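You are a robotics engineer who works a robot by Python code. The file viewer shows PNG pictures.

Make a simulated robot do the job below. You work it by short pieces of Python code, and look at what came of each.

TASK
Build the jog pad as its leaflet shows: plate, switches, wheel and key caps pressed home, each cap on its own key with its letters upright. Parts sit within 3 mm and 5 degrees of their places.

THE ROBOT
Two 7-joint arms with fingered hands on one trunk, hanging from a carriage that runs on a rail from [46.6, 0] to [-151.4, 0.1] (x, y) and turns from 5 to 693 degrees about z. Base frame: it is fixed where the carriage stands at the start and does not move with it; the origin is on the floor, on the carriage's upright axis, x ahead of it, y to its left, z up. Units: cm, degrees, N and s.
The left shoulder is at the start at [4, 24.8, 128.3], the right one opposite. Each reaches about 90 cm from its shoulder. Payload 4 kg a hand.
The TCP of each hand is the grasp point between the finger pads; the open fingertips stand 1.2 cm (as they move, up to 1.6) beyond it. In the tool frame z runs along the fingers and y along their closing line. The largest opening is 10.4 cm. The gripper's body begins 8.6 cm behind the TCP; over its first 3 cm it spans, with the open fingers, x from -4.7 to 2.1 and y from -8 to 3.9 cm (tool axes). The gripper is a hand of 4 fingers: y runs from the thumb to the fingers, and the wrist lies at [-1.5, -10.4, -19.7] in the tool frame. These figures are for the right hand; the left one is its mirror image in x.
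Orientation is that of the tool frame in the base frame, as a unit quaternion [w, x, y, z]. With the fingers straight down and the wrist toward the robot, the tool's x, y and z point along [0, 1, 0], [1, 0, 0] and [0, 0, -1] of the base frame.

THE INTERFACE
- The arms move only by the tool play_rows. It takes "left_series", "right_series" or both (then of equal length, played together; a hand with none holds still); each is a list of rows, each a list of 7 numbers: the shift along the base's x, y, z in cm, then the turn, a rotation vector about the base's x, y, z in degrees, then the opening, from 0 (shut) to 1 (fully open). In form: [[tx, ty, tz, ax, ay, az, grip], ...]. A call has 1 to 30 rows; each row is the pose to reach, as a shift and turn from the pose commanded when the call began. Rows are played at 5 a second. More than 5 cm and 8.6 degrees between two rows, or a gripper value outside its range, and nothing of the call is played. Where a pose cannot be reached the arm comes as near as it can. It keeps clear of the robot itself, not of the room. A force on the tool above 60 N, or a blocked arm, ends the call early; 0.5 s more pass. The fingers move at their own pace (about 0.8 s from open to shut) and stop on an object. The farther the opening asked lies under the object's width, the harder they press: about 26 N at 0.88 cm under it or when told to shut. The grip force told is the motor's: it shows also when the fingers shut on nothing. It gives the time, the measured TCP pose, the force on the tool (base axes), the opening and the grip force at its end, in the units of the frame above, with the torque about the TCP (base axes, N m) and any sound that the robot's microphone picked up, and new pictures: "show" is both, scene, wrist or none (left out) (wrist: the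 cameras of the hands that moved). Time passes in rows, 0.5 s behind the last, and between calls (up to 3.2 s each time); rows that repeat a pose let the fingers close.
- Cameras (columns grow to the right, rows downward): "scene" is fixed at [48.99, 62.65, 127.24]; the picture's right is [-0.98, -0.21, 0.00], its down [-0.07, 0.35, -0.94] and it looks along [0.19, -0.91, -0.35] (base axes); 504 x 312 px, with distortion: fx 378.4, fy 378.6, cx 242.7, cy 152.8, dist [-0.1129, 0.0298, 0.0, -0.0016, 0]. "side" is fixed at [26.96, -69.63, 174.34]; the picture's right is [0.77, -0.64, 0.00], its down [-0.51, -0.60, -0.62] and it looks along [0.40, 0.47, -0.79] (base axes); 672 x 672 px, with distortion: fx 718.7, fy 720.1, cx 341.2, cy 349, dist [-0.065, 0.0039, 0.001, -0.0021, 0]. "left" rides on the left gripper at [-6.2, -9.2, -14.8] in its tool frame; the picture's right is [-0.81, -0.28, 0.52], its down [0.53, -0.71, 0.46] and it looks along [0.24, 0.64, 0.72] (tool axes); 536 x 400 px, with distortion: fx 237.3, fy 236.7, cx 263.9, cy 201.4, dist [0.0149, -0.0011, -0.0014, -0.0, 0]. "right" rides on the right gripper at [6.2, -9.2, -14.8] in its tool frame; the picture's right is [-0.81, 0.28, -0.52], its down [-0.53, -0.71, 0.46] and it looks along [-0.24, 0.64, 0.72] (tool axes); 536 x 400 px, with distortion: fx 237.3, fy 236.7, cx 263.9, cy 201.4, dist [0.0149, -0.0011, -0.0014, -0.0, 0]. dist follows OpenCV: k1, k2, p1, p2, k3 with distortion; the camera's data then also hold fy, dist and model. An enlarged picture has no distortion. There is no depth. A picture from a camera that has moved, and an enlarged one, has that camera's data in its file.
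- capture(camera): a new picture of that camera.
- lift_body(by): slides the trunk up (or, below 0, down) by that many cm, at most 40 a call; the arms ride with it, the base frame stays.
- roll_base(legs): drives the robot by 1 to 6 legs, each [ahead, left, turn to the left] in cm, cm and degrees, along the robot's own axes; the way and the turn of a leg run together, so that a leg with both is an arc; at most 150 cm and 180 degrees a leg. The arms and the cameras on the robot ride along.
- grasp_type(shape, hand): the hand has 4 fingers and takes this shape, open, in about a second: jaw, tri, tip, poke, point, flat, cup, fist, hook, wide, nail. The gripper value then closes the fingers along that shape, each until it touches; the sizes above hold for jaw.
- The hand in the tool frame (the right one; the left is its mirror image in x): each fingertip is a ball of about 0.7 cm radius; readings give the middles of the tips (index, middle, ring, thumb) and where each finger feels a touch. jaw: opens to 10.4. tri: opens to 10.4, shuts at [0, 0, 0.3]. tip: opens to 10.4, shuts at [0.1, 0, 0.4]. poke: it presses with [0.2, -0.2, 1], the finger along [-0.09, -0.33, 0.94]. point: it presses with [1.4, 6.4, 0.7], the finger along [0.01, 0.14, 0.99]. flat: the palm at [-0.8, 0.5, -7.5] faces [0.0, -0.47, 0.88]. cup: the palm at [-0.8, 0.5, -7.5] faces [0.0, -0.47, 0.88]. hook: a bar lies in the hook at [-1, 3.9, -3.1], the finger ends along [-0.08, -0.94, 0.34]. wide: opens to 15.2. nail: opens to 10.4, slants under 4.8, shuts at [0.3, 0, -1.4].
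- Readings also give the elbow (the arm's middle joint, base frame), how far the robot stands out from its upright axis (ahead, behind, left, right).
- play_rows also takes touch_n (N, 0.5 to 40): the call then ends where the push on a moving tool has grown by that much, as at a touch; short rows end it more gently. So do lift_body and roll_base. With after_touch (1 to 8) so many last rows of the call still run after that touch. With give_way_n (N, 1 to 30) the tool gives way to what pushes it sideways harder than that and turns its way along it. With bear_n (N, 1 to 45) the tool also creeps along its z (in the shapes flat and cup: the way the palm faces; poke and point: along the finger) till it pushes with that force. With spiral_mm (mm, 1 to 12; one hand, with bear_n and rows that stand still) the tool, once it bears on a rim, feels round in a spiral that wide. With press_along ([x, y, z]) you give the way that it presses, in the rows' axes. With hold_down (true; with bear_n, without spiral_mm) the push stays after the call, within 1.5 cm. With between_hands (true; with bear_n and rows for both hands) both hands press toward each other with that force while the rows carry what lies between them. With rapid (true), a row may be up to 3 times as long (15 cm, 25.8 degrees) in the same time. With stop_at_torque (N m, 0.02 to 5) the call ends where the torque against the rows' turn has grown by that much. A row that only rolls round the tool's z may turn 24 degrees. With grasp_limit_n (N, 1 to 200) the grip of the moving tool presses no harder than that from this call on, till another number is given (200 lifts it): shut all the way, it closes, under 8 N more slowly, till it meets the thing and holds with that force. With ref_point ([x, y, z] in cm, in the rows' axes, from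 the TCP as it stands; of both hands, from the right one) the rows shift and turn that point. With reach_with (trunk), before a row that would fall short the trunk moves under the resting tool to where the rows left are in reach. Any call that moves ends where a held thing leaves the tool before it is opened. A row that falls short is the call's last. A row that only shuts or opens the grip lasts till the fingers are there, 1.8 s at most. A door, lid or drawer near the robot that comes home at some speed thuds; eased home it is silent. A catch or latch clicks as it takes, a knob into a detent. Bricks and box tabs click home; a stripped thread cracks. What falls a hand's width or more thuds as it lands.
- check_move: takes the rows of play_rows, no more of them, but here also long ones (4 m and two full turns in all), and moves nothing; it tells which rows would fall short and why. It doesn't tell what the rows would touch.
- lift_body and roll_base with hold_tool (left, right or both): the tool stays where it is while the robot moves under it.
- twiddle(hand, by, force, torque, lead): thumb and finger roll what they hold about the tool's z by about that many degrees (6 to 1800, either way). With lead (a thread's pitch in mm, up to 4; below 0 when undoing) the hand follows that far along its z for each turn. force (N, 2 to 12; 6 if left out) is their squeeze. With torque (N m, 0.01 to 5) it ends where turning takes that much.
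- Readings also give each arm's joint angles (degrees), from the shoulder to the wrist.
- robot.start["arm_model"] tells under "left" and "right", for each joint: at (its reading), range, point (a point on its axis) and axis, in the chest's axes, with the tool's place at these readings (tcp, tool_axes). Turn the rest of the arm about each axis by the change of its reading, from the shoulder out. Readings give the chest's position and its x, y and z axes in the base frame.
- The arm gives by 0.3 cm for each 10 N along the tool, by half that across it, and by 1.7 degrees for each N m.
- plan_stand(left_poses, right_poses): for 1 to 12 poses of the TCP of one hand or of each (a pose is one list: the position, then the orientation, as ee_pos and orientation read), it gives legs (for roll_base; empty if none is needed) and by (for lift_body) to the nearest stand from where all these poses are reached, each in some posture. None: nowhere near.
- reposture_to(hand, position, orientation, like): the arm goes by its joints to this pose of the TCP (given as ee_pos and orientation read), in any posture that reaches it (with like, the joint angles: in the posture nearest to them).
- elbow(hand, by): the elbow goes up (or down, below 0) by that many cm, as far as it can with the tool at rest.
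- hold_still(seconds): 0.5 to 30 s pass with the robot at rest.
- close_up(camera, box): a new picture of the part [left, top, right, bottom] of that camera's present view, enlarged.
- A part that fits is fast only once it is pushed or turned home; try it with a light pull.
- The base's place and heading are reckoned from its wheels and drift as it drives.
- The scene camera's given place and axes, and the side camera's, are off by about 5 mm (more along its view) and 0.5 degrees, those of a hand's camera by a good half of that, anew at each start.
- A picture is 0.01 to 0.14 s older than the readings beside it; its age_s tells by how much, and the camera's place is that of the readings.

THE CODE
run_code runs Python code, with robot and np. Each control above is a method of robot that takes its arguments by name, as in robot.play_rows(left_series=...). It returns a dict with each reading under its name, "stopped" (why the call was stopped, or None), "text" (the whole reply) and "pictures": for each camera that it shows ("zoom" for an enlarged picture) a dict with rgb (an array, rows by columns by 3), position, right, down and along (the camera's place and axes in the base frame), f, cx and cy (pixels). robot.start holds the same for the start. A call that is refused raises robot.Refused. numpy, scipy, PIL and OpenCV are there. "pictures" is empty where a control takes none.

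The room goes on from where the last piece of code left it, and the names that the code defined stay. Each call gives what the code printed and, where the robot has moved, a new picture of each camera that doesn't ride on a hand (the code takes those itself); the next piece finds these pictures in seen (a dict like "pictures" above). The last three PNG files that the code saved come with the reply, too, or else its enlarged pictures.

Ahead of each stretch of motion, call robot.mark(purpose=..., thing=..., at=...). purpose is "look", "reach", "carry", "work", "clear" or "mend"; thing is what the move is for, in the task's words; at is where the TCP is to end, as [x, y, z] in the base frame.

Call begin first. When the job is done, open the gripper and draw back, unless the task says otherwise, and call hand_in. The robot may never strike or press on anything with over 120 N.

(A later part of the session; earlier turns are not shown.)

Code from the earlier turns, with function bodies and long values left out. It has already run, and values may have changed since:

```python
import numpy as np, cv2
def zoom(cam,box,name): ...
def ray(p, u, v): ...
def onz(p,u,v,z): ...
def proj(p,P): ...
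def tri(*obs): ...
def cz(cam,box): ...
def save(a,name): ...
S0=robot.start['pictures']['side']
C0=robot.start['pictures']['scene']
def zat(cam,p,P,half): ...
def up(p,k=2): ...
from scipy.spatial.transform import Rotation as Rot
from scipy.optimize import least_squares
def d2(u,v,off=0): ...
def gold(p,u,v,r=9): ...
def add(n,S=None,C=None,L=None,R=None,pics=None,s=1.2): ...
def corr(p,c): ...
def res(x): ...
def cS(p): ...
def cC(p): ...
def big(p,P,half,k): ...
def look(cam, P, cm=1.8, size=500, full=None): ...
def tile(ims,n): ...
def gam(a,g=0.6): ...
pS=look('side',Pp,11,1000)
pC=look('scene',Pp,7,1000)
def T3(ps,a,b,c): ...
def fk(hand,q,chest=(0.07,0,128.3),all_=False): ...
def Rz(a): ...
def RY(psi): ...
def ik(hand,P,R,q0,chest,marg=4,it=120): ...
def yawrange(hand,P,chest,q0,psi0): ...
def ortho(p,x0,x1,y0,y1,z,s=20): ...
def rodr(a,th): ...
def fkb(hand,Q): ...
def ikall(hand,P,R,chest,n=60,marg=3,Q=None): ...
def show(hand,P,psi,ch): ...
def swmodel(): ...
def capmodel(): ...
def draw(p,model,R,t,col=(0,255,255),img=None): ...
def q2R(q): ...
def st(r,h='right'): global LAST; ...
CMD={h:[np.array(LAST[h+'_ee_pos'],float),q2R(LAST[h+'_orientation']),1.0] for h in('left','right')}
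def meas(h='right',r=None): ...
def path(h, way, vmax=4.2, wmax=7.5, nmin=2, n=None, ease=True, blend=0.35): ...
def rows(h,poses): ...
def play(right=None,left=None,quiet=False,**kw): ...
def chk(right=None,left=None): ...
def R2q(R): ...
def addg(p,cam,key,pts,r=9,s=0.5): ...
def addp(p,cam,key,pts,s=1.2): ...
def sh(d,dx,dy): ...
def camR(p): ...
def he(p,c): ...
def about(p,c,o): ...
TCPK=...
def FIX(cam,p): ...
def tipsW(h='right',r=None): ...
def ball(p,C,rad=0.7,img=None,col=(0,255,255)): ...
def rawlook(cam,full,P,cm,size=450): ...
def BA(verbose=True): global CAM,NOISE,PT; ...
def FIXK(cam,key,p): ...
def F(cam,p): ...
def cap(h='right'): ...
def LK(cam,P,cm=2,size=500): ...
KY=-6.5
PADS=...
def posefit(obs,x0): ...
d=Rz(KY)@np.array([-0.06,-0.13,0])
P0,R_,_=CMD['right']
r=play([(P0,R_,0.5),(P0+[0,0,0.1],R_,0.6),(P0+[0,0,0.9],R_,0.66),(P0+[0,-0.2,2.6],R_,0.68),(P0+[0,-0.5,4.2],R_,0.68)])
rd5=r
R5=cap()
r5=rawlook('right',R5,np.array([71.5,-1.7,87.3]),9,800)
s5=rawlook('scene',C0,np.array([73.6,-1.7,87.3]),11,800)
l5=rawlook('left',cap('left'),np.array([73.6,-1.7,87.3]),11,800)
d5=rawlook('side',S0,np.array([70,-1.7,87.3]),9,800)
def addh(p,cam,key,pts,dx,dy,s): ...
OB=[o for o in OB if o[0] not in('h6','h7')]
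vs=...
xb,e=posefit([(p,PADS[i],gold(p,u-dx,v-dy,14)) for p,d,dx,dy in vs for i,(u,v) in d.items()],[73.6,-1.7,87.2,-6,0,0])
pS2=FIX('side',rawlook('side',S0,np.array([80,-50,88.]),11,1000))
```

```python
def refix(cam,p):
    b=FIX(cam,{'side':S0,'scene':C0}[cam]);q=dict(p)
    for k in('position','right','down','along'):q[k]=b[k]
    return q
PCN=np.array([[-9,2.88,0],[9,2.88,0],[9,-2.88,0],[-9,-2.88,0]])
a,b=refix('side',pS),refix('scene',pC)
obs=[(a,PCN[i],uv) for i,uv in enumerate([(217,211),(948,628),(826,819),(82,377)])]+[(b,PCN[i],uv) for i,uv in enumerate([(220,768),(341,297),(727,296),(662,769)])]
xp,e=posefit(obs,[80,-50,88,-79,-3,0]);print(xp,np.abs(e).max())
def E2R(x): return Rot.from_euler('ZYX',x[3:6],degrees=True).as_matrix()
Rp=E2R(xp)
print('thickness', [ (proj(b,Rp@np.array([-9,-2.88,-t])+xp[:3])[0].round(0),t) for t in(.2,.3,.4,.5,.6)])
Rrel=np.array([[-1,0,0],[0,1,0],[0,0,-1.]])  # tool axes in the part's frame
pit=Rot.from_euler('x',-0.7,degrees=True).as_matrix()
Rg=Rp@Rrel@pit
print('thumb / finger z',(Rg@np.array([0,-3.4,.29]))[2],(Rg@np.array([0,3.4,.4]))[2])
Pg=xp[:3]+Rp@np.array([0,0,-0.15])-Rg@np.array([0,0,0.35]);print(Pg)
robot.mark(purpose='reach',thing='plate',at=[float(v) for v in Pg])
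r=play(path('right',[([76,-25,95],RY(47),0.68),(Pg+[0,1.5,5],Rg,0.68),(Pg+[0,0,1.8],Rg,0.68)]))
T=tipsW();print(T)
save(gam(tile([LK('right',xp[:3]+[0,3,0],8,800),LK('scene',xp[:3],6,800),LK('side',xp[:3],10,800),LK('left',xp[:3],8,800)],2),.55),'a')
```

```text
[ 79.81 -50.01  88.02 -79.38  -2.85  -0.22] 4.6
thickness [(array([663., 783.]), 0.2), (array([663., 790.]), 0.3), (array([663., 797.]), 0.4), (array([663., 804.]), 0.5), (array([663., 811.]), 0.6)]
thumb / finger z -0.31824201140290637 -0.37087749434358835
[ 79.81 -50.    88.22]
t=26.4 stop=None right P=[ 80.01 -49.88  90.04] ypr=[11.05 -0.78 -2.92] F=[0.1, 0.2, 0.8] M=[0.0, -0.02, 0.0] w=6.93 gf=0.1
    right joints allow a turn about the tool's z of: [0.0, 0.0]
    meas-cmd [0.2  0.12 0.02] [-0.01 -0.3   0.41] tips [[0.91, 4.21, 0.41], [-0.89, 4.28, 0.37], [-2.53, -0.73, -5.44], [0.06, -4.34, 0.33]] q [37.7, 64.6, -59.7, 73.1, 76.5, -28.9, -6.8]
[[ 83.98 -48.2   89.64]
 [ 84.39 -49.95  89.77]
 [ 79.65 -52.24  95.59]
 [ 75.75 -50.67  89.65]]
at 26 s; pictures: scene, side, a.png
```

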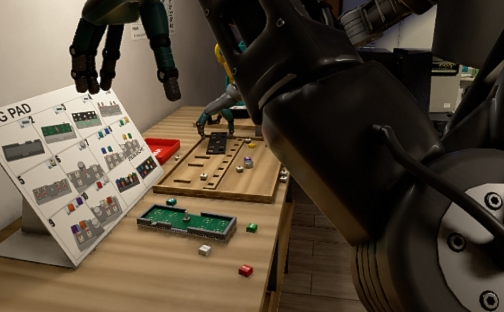

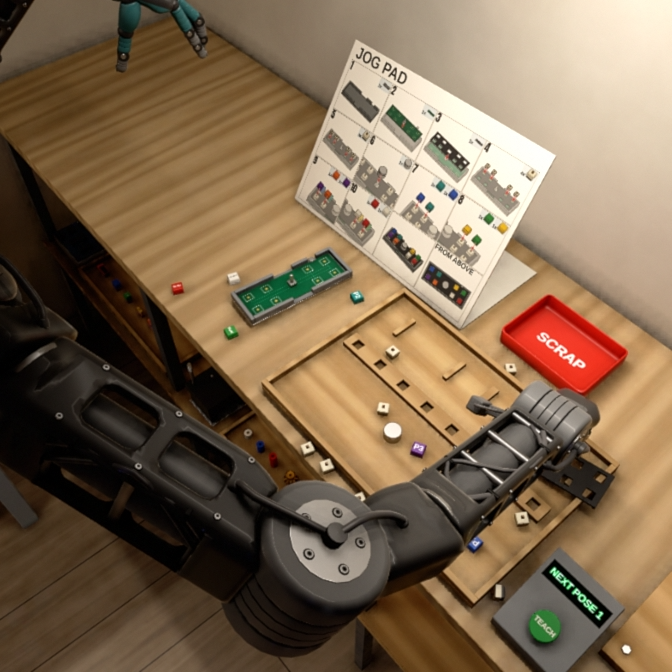

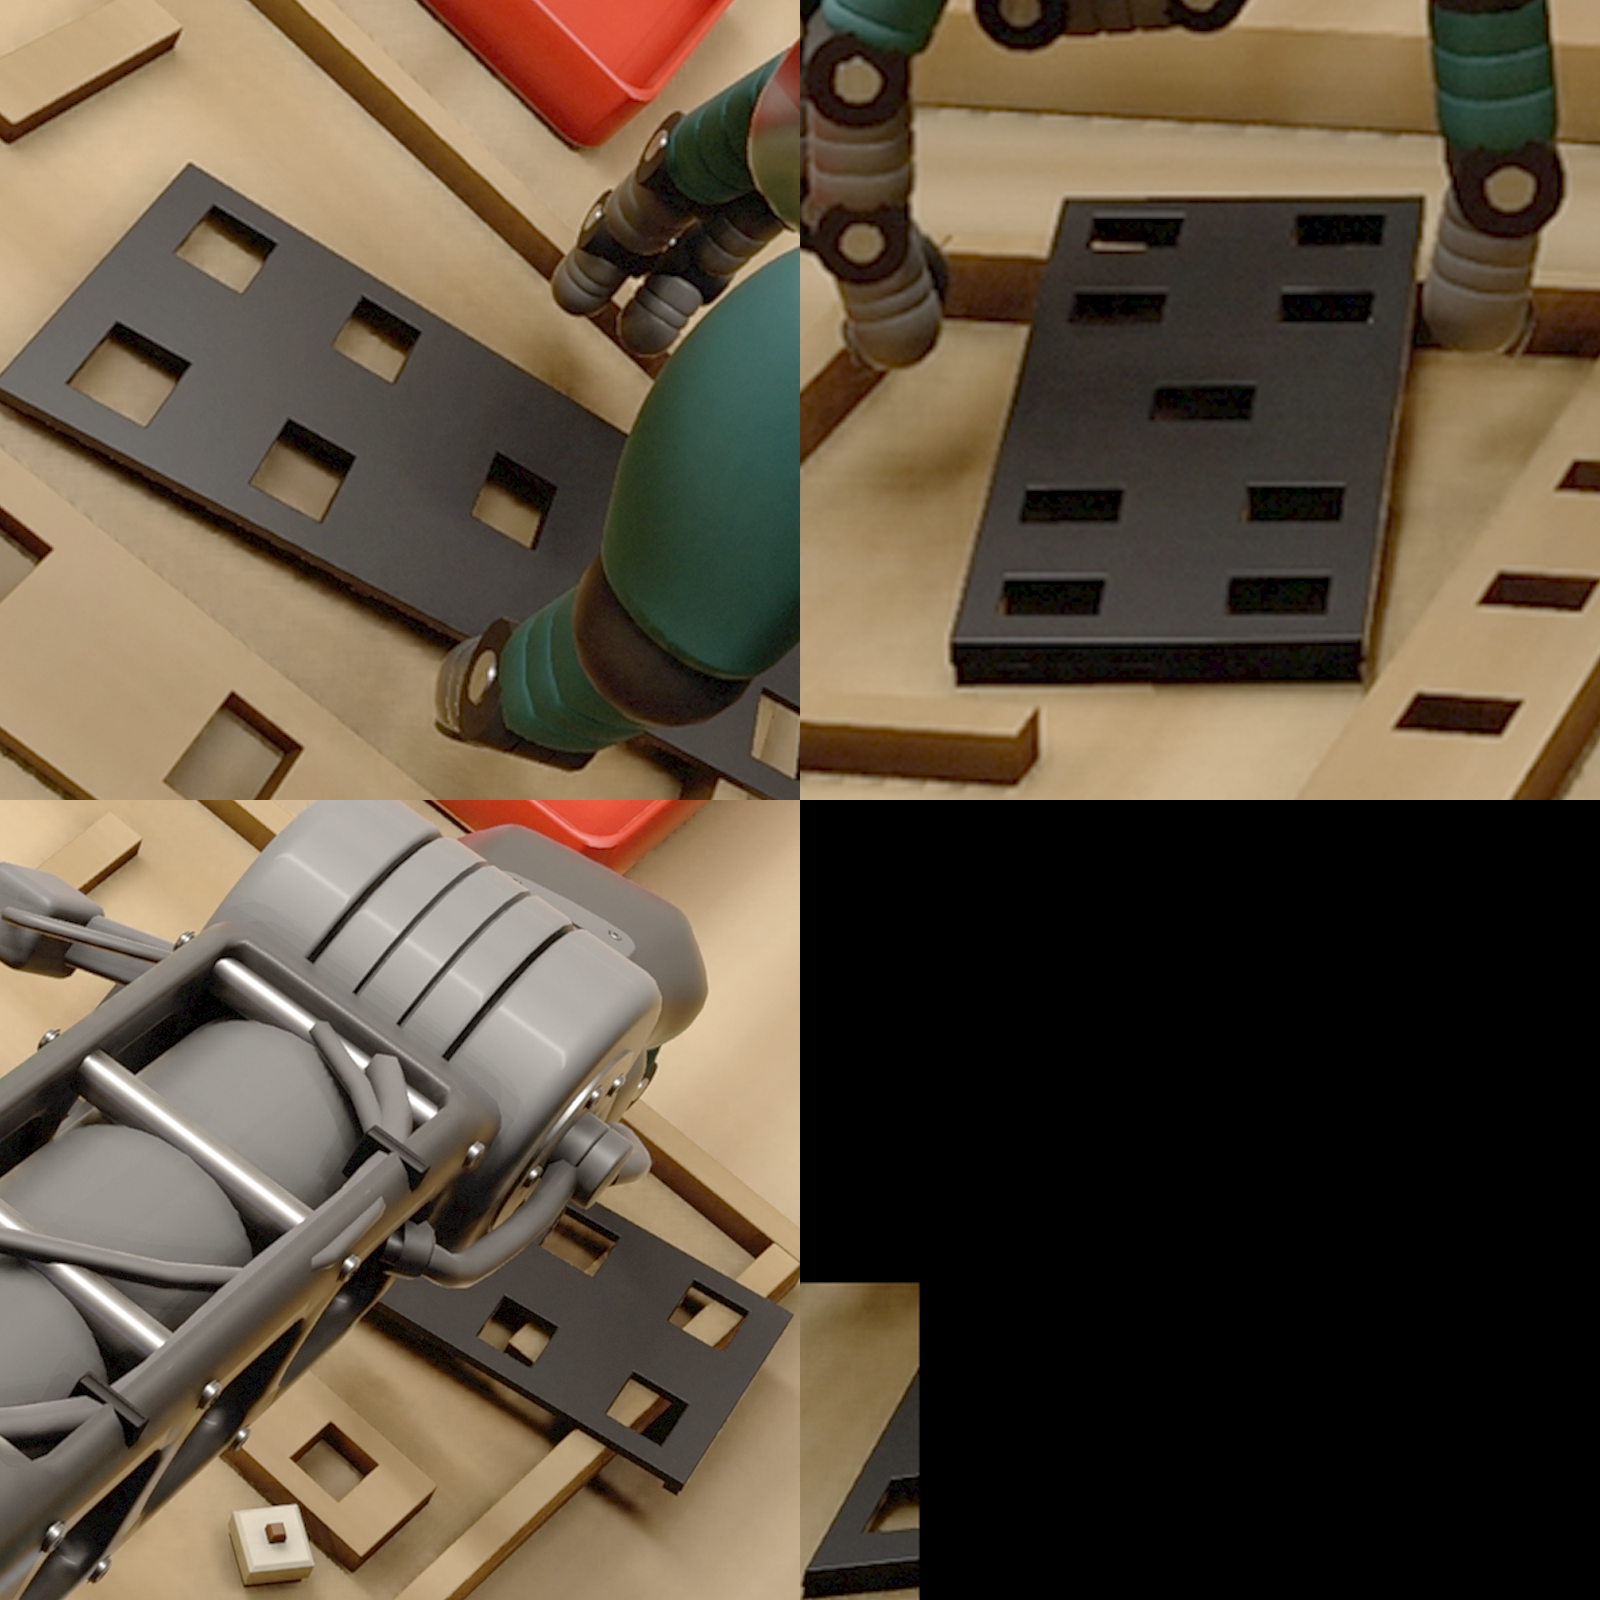

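```python
vR=LK('right',xp[:3]+[0,3,0],8,800)
HOLES=[(-7.38,1.59),(-3.99,1.59),(3.99,1.59),(7.38,1.59),(-7.38,-1.59),(-3.99,-1.59),(3.99,-1.59),(7.38,-1.59)]
print('corner seen by hand cam',onz(vR,191,162,(Rp@PCN[0]+xp[:3])[2]),'expected',Rp@PCN[0]+xp[:3])
print('centre hole',np.mean([onz(vR,u,v,xp[2]) for u,v in[(497,452),(558,486),(533,549),(471,513)]],0),xp[:3])
def sync(k=0.8,h='right'):
    P,R=meas(h);P0,R0,g=CMD[h]
    CMD[h]=[P0+k*(P-P0),Rot.from_rotvec(k*Rot.from_matrix(R@R0.T).as_rotvec()).as_matrix()@R0,g]
sync(0.9)
yv=Rg[:,1]
r=play(path('right',[(Pg+0.15*yv+[0,0,0.9],Rg,0.63),(Pg+0.15*yv,Rg,0.63)],vmax=0.8),touch_n=3)
T=tipsW();print(T,'in plate frame',(T-xp[:3])@Rp)
v=LK('scene',xp[:3],5.5,1000)
im=ball(v,T[0]);im=ball(v,T[3],.77,im)
save(im,'a')
```

```text
corner seen by hand cam [ 81.05 -40.79  87.57] expected [ 80.99 -40.64  87.57]
centre hole [ 79.87 -50.07  88.02] [ 79.81 -50.01  88.02]
t=27.7 stop=None right P=[ 79.9  -49.86  88.18] ypr=[10.41 -0.79 -2.92] F=[0.1, 0.5, -0.6] M=[0.0, 0.02, -0.01] w=6.55 gf=0.0
    right joints allow a turn about the tool's z of: [0.0, 0.0]
    meas-cmd [-0.06  0.11 -0.05] [-0.01 -0.32 -0.23] tips [[0.95, 4.04, 0.39], [-0.81, 4.0, 0.4], [-2.53, -0.73, -5.44], [0.03, -4.1, 0.31]] q [36.9, 62.7, -59.9, 70.6, 76.2, -27.4, -7.2]
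[[ 83.71 -48.22  87.8 ]
 [ 83.99 -49.95  87.88]
 [ 79.51 -52.22  93.73]
 [ 75.87 -50.59  87.81]] in plate frame [[-1.05  4.16 -0.16]
 [ 0.71  4.11 -0.17]
 [ 2.4  -0.72  5.59]
 [-0.17 -3.98 -0.22]]
at 28 s; pictures: scene, side, a.png
```

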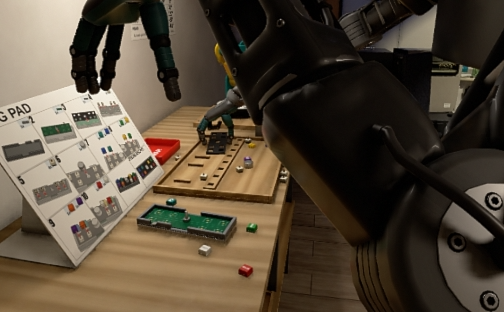

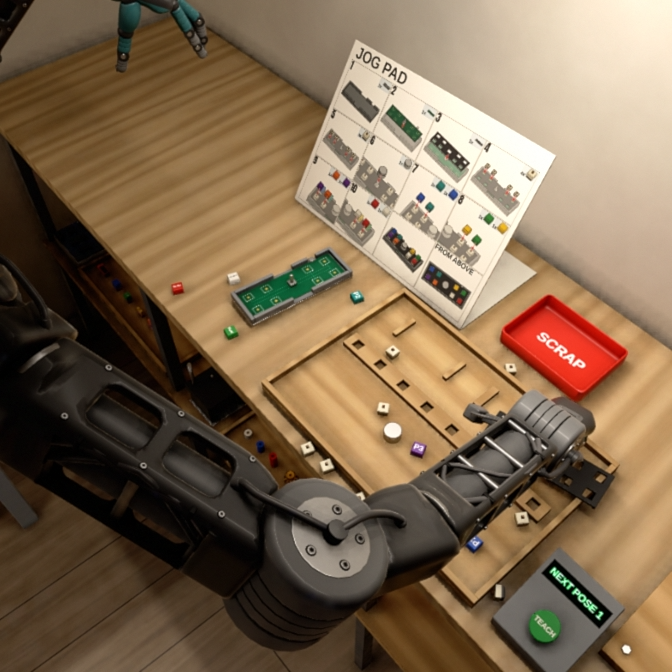

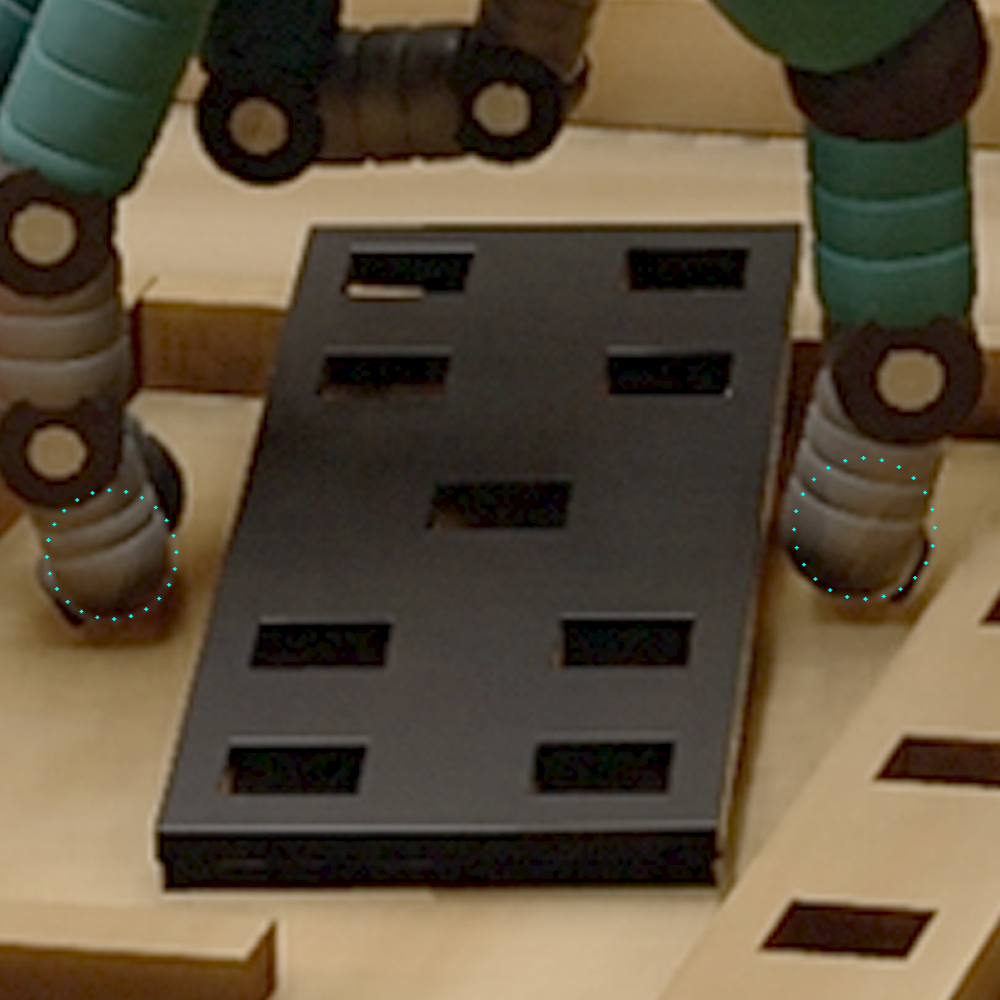

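```python
P1=CMD['right'][0]+Rp@np.array([0.22,-0.08,0.0])
r=play([(P1,Rg,0.59),(P1,Rg,0.0)],grasp_limit_n=7)
T=tipsW();print('in plate frame',(T-xp[:3])@Rp)
save(gam(tile([LK('scene',xp[:3],5.5,800),LK('right',xp[:3]+[0,3,0],8,800)],2),.55),'a')
```

```text
t=29.2 stop=None right P=[ 79.88 -50.06  88.16] ypr=[10.41 -0.79 -2.92] F=[-0.2, 0.7, 0.3] M=[0.0, -0.01, -0.01] w=5.39 gf=7.0
    right_touch: [[0.79, 3.0, 0.43], [-0.92, 3.01, 0.44], -, [-0.06, -2.87, 0.3]]
    right joints allow a turn about the tool's z of: [0.0, 0.0]
    meas-cmd [-0.04  0.14 -0.08] [-0.01 -0.32 -0.23] tips [[0.82, 3.5, 0.45], [-0.83, 3.52, 0.38], [-2.5, -0.74, -6.05], [-0.03, -3.38, 0.34]] q [36.8, 62.8, -59.8, 70.5, 76.8, -27.3, -7.9]
in plate frame [[-0.73  3.57 -0.26]
 [ 0.92  3.58 -0.19]
 [ 2.56 -0.8   6.17]
 [ 0.09 -3.32 -0.27]]
at 29 s; pictures: scene, side, a.png
```

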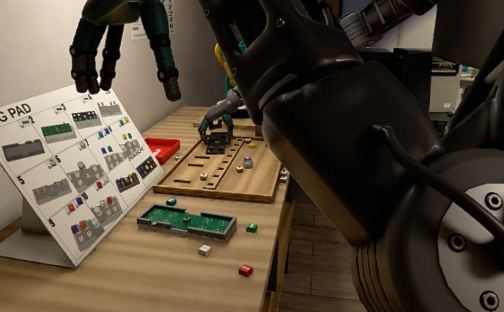

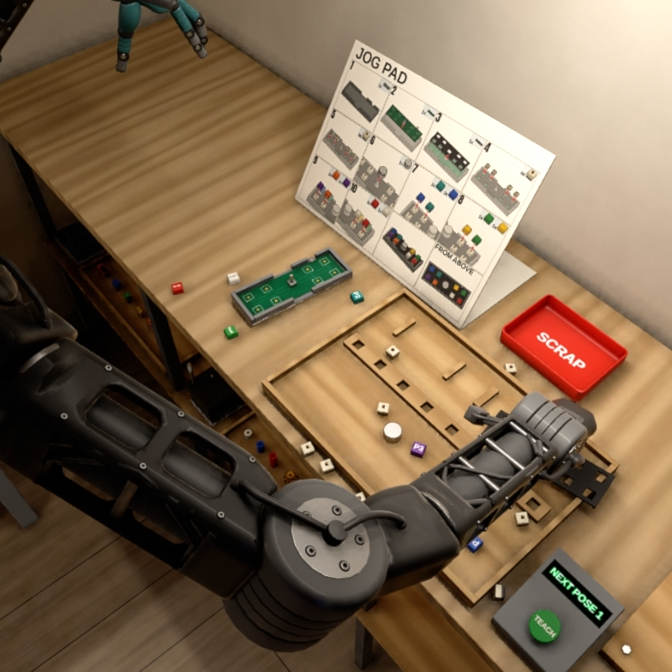

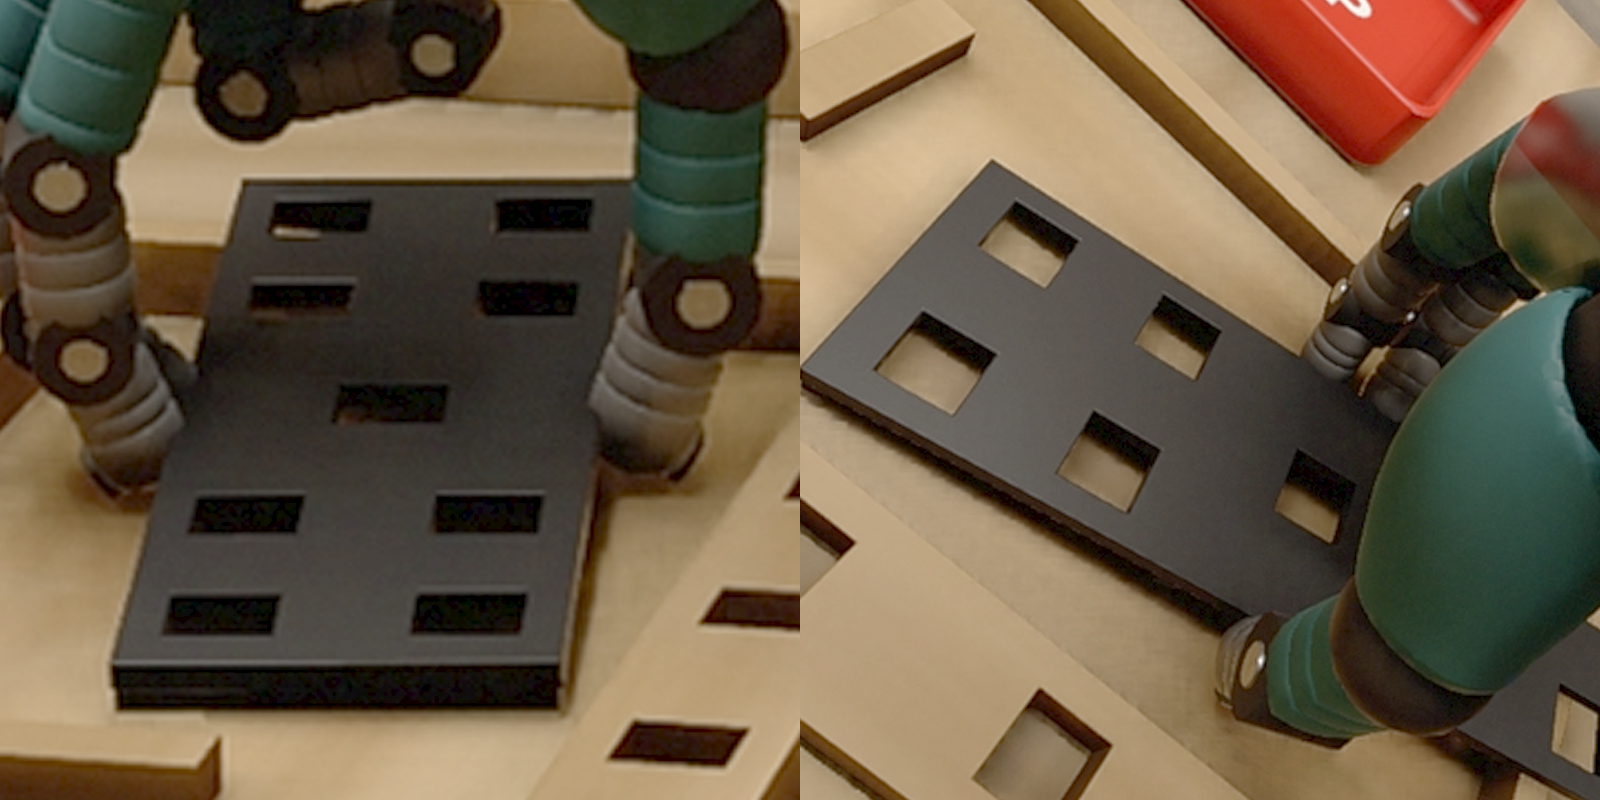

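```python
KC=np.array([73.66,-1.65,87.93]);KY=-6.6
Rk=Rz(KY)@Rrel@pit
robot.mark(purpose='carry',thing='plate',at=[73.65,-1.65,88.1])
P0=CMD['right'][0]
r=play(path('right',[(P0+[0,0,1.0],None,None),(P0+[-0.5,1.0,4],None,None),([75.5,-24,95],Rz(-45)@Rk,None),([73.7,-3,93.5],Rk,None),([73.62,-1.7,92.5],Rk,None),([73.62,-1.7,90.5],Rk,None)],vmax=3,wmax=6))
vC=LK('scene',[73.6,-1.7,89.5],11,800);vL=LK('left',[73.6,-1.7,89.5],11,800);vR=LK('right',[71,-1.7,89.5],9,800);vS=LK('side',[70,-1.7,89.5],9,800)
save(gam(tile([vC,vL,vR,vS],2),.55),'a')
```

```text
t=34.0 stop=None right P=[73.56 -1.61 90.48] ypr=[83.01 -0.92 -0.06] F=[-0.6, 0.1, 0.2] M=[-0.01, -0.01, 0.01] w=5.34 gf=6.9
    right_touch: [[0.92, 2.87, 0.41], [-0.9, 2.93, 0.5], -, [0.0, -2.91, 0.39]]
    right joints allow a turn about the tool's z of: [170.0, -90.0]
    meas-cmd [-0.06  0.09 -0.02] [ 0.21 -0.08 -0.4 ] tips [[0.89, 3.35, 0.4], [-0.83, 3.52, 0.38], [-2.55, -0.41, -6.46], [-0.03, -3.38, 0.34]] q [49.2, 27.5, -72.0, 79.7, 81.3, -51.1, -44.4]
at 34 s; pictures: scene, side, a.png
```

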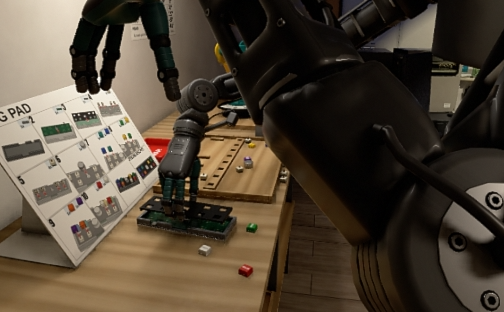

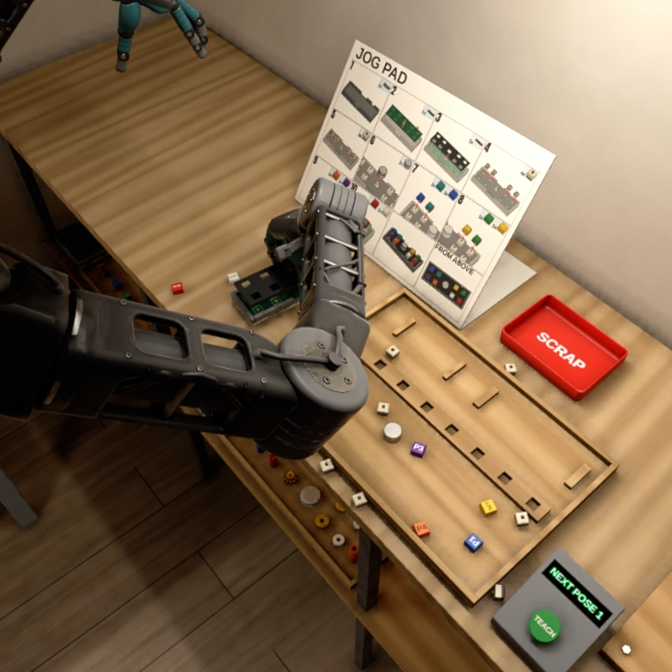

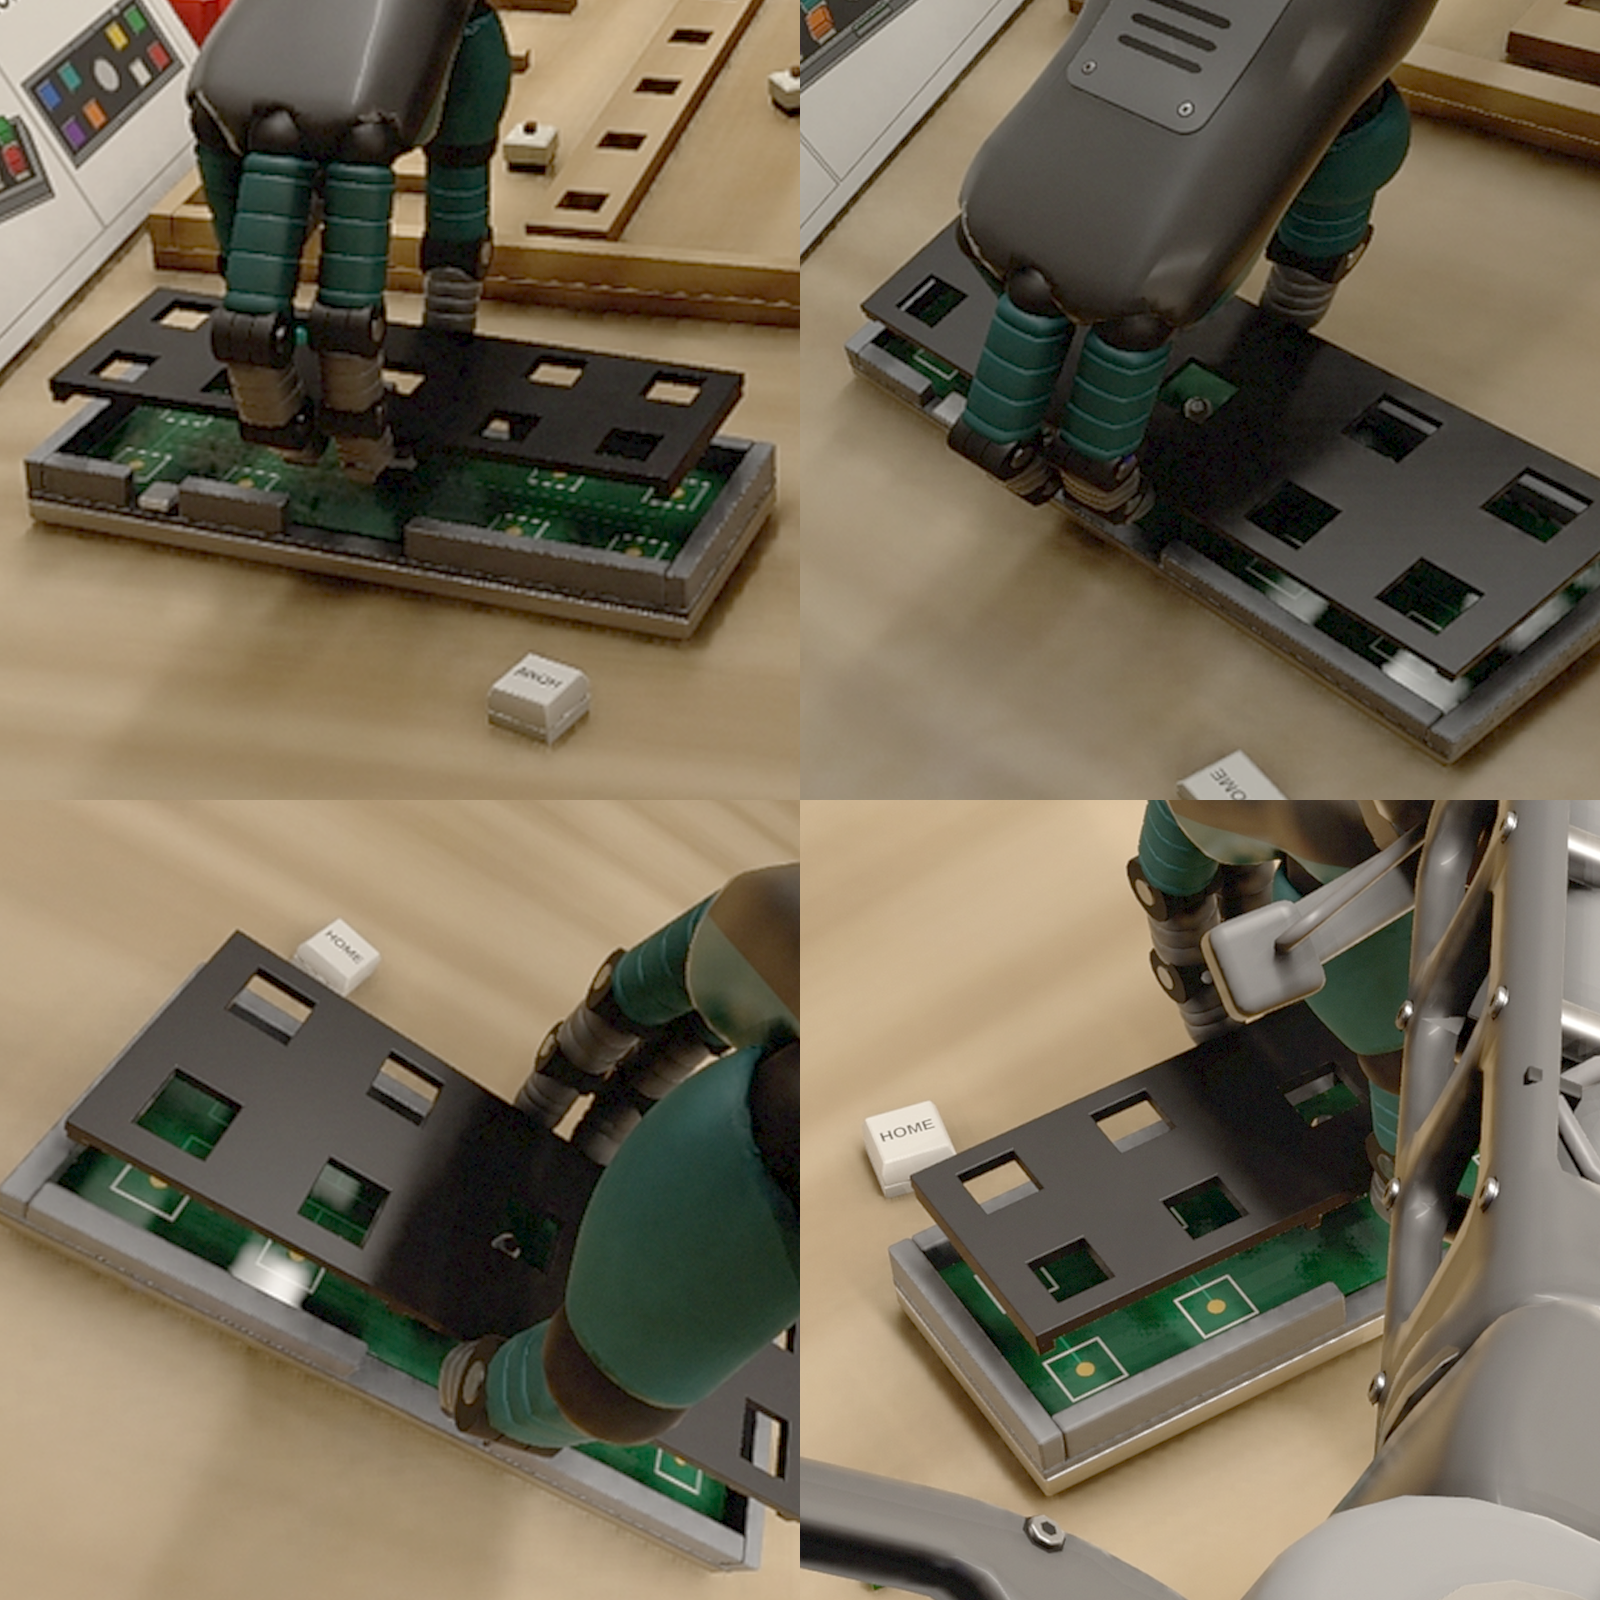

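```python
from scipy.ndimage import gaussian_filter, map_coordinates
def rect(cx,cy,hx,hy,z):
    c=[(cx+hx,cy+hy,z),(cx-hx,cy+hy,z),(cx-hx,cy-hy,z),(cx+hx,cy-hy,z)];return [(np.array(c[i],float),np.array(c[(i+1)%4],float)) for i in range(4)]
def samples(segs,step=0.15,trim=0.08):
    P=[];D=[]
    for a,b in segs:
        L=np.linalg.norm(b-a);n=max(2,int(L/step));t=np.linspace(min(trim,L*.25),L-min(trim,L*.25),n)[:,None];d=(b-a)/L
        P.append(a+t*d);D.append(np.tile(d,(n,1)))
    return np.vstack(P),np.vstack(D)
def prep(p,sig=1.0):
    a=(p['rgb']/255.)**0.6
    return np.stack([gaussian_filter(a[...,k],sig) for k in range(3)],-1)
def edgefit(views,PD,x0,free=(0,1,2,3,4,5),ranges=(0.2,0.12,0.06,0.04),prior=None,vis=None,thr=0.25,verbose=True):
    x=np.array(x0,float);free=list(free);Pm,Dm=PD
    sc=[p['f']/((x[:3]-p['position'])@p['along']) for p in views]
    ims=[prep(p,max(0.8,0.012*s)) for p,s in zip(views,sc)]
    for rg in ranges:
        R=E2R(x);W=Pm@R.T+x[:3];data=[]
        for p,im,s in zip(views,ims,sc):
            m=np.ones(len(W),bool) if vis is None else vis(p,x,Pm)
            uv=proj(p,W);t=proj(p,W+0.01*Dm@R.T)-uv;t/=np.linalg.norm(t,axis=1)[:,None];n=np.c_[-t[:,1],t[:,0]]
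            H,Wd=im.shape[:2];m&=(uv[:,0]>3)&(uv[:,0]<Wd-4)&(uv[:,1]>3)&(uv[:,1]<H-4)
            if m.sum()<3: continue
            k=max(2.5,rg*s);o=np.linspace(-k,k,41);st_=max(1,0.015*s)
            def prof(o):
                q=uv[m][:,None]+n[m][:,None]*o[None,:,None]
                return sum(np.stack([map_coordinates(im[...,c],[q[...,1]+j*t[m][:,None,1],q[...,0]+j*t[m][:,None,0]],order=1,mode='nearest') for c in range(3)],-1) for j in(-.04*s,0,.04*s))/3
            g=np.linalg.norm(prof(o+st_)-prof(o-st_),axis=-1)
            i=np.argmax(g*np.exp(-0.5*(o/k)**2),1);gm=g[np.arange(len(i)),i];ok=(i>0)&(i<40)&(gm>0.02)
            w=np.clip(gm/0.08,0,1)*ok
            data.append((p,Pm[m],uv[m]+n[m]*o[i][:,None],n[m],w,s))
        def res(y):
            z=x.copy();z[free]=y;R=E2R(z)
            r=[w*((proj(p,Q@R.T+z[:3])-tg)*n).sum(1)/s/0.02 for p,Q,tg,n,w,s in data]
            if prior is not None: r.append(((z-x0)/np.array(prior))[free]*3)
            return np.concatenate(r)
        sol=least_squares(res,x[free],loss='cauchy',f_scale=max(1,rg/0.06));x[free]=sol.x
    if verbose: print('fit',x,'inliers',[int(((np.abs(((proj(p,Q@E2R(x).T+x[:3])-tg)*n).sum(1))/s<0.025)&(w>0.3)).sum()) for p,Q,tg,n,w,s in data])
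    return x
def dots(p,PD,x,img=None,col=(0,255,255),vis=None,every=1):
    im=gam(p['rgb'],.55).copy() if img is None else img
    Q=PD[0] if vis is None else PD[0][vis(p,x,PD[0])]
    for u,v in proj(p,Q[::every]@E2R(x).T+x[:3]):
        if abs(u)<5000 and abs(v)<5000: cv2.circle(im,(int(u*16),int(v*16)),12,col,-1,cv2.LINE_AA,4)
    return im
PLATE=samples(rect(0,0,8.98,2.87,0)+sum([rect(a,b,.72,.72,0) for a,b in HOLES],[]),0.25)
def wall(a,b,s): return [(np.array([a,s*y,0.]),np.array([b,s*y,0.])) for y in(3.0,3.55)]
CASE=samples(wall(-9.1,-1.8,1)+wall(-9.1,-1.8,-1)+wall(1.8,9.1,-1)+wall(1.8,5,1)+wall(6.4,9.1,1)+[(np.array([x,-3.,0]),np.array([x,3.,0])) for x in(-9.65,-9.1,9.1,9.65)],0.25)
obs=[(vC,PCN[0],(670,483)),(vL,PCN[0],(653,671)),(vR,PCN[0],(237,130)),(vS,PCN[0],(110,375)),(vC,PCN[3],(744,374)),(vR,PCN[3],(64,326)),(vS,PCN[3],(237,537)),(vC,PCN[1],(50,378)),(vL,PCN[1],(60,305)),(vC,PCN[2],(159,287))]
x0,e=posefit(obs,[73.6,-1.7,90.2,-6,0,0]);print(x0,np.abs(e).max())
xq=edgefit([vC,vL,vR,vS],PLATE,x0,ranges=(.1,.06,.04))
e5=[FIX('scene',s5),FIX('left',l5),FIX('right',r5),FIX('side',d5)]
xk=edgefit(e5,CASE,[73.66,-1.65,87.93,-6.6,0,0],free=(0,1,2,3),ranges=(.12,.08,.06))
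save(tile([dots(p,PLATE,xq) for p in(vC,vL,vR,vS)],2),'a')
save(tile([dots(p,CASE,xk) for p in e5],2),'b')
```

```text
[73.76 -1.6  90.25 -6.94  0.47 -0.05] 8.4
fit [73.67 -1.55 90.34 -6.75  0.47 -0.32] inliers [266, 148, 123, 164]
fit [73.71 -1.62 87.96 -6.61  0.    0.  ] inliers [227, 165, 124, 140]
at 34 s; pictures: a.png, b.png
```

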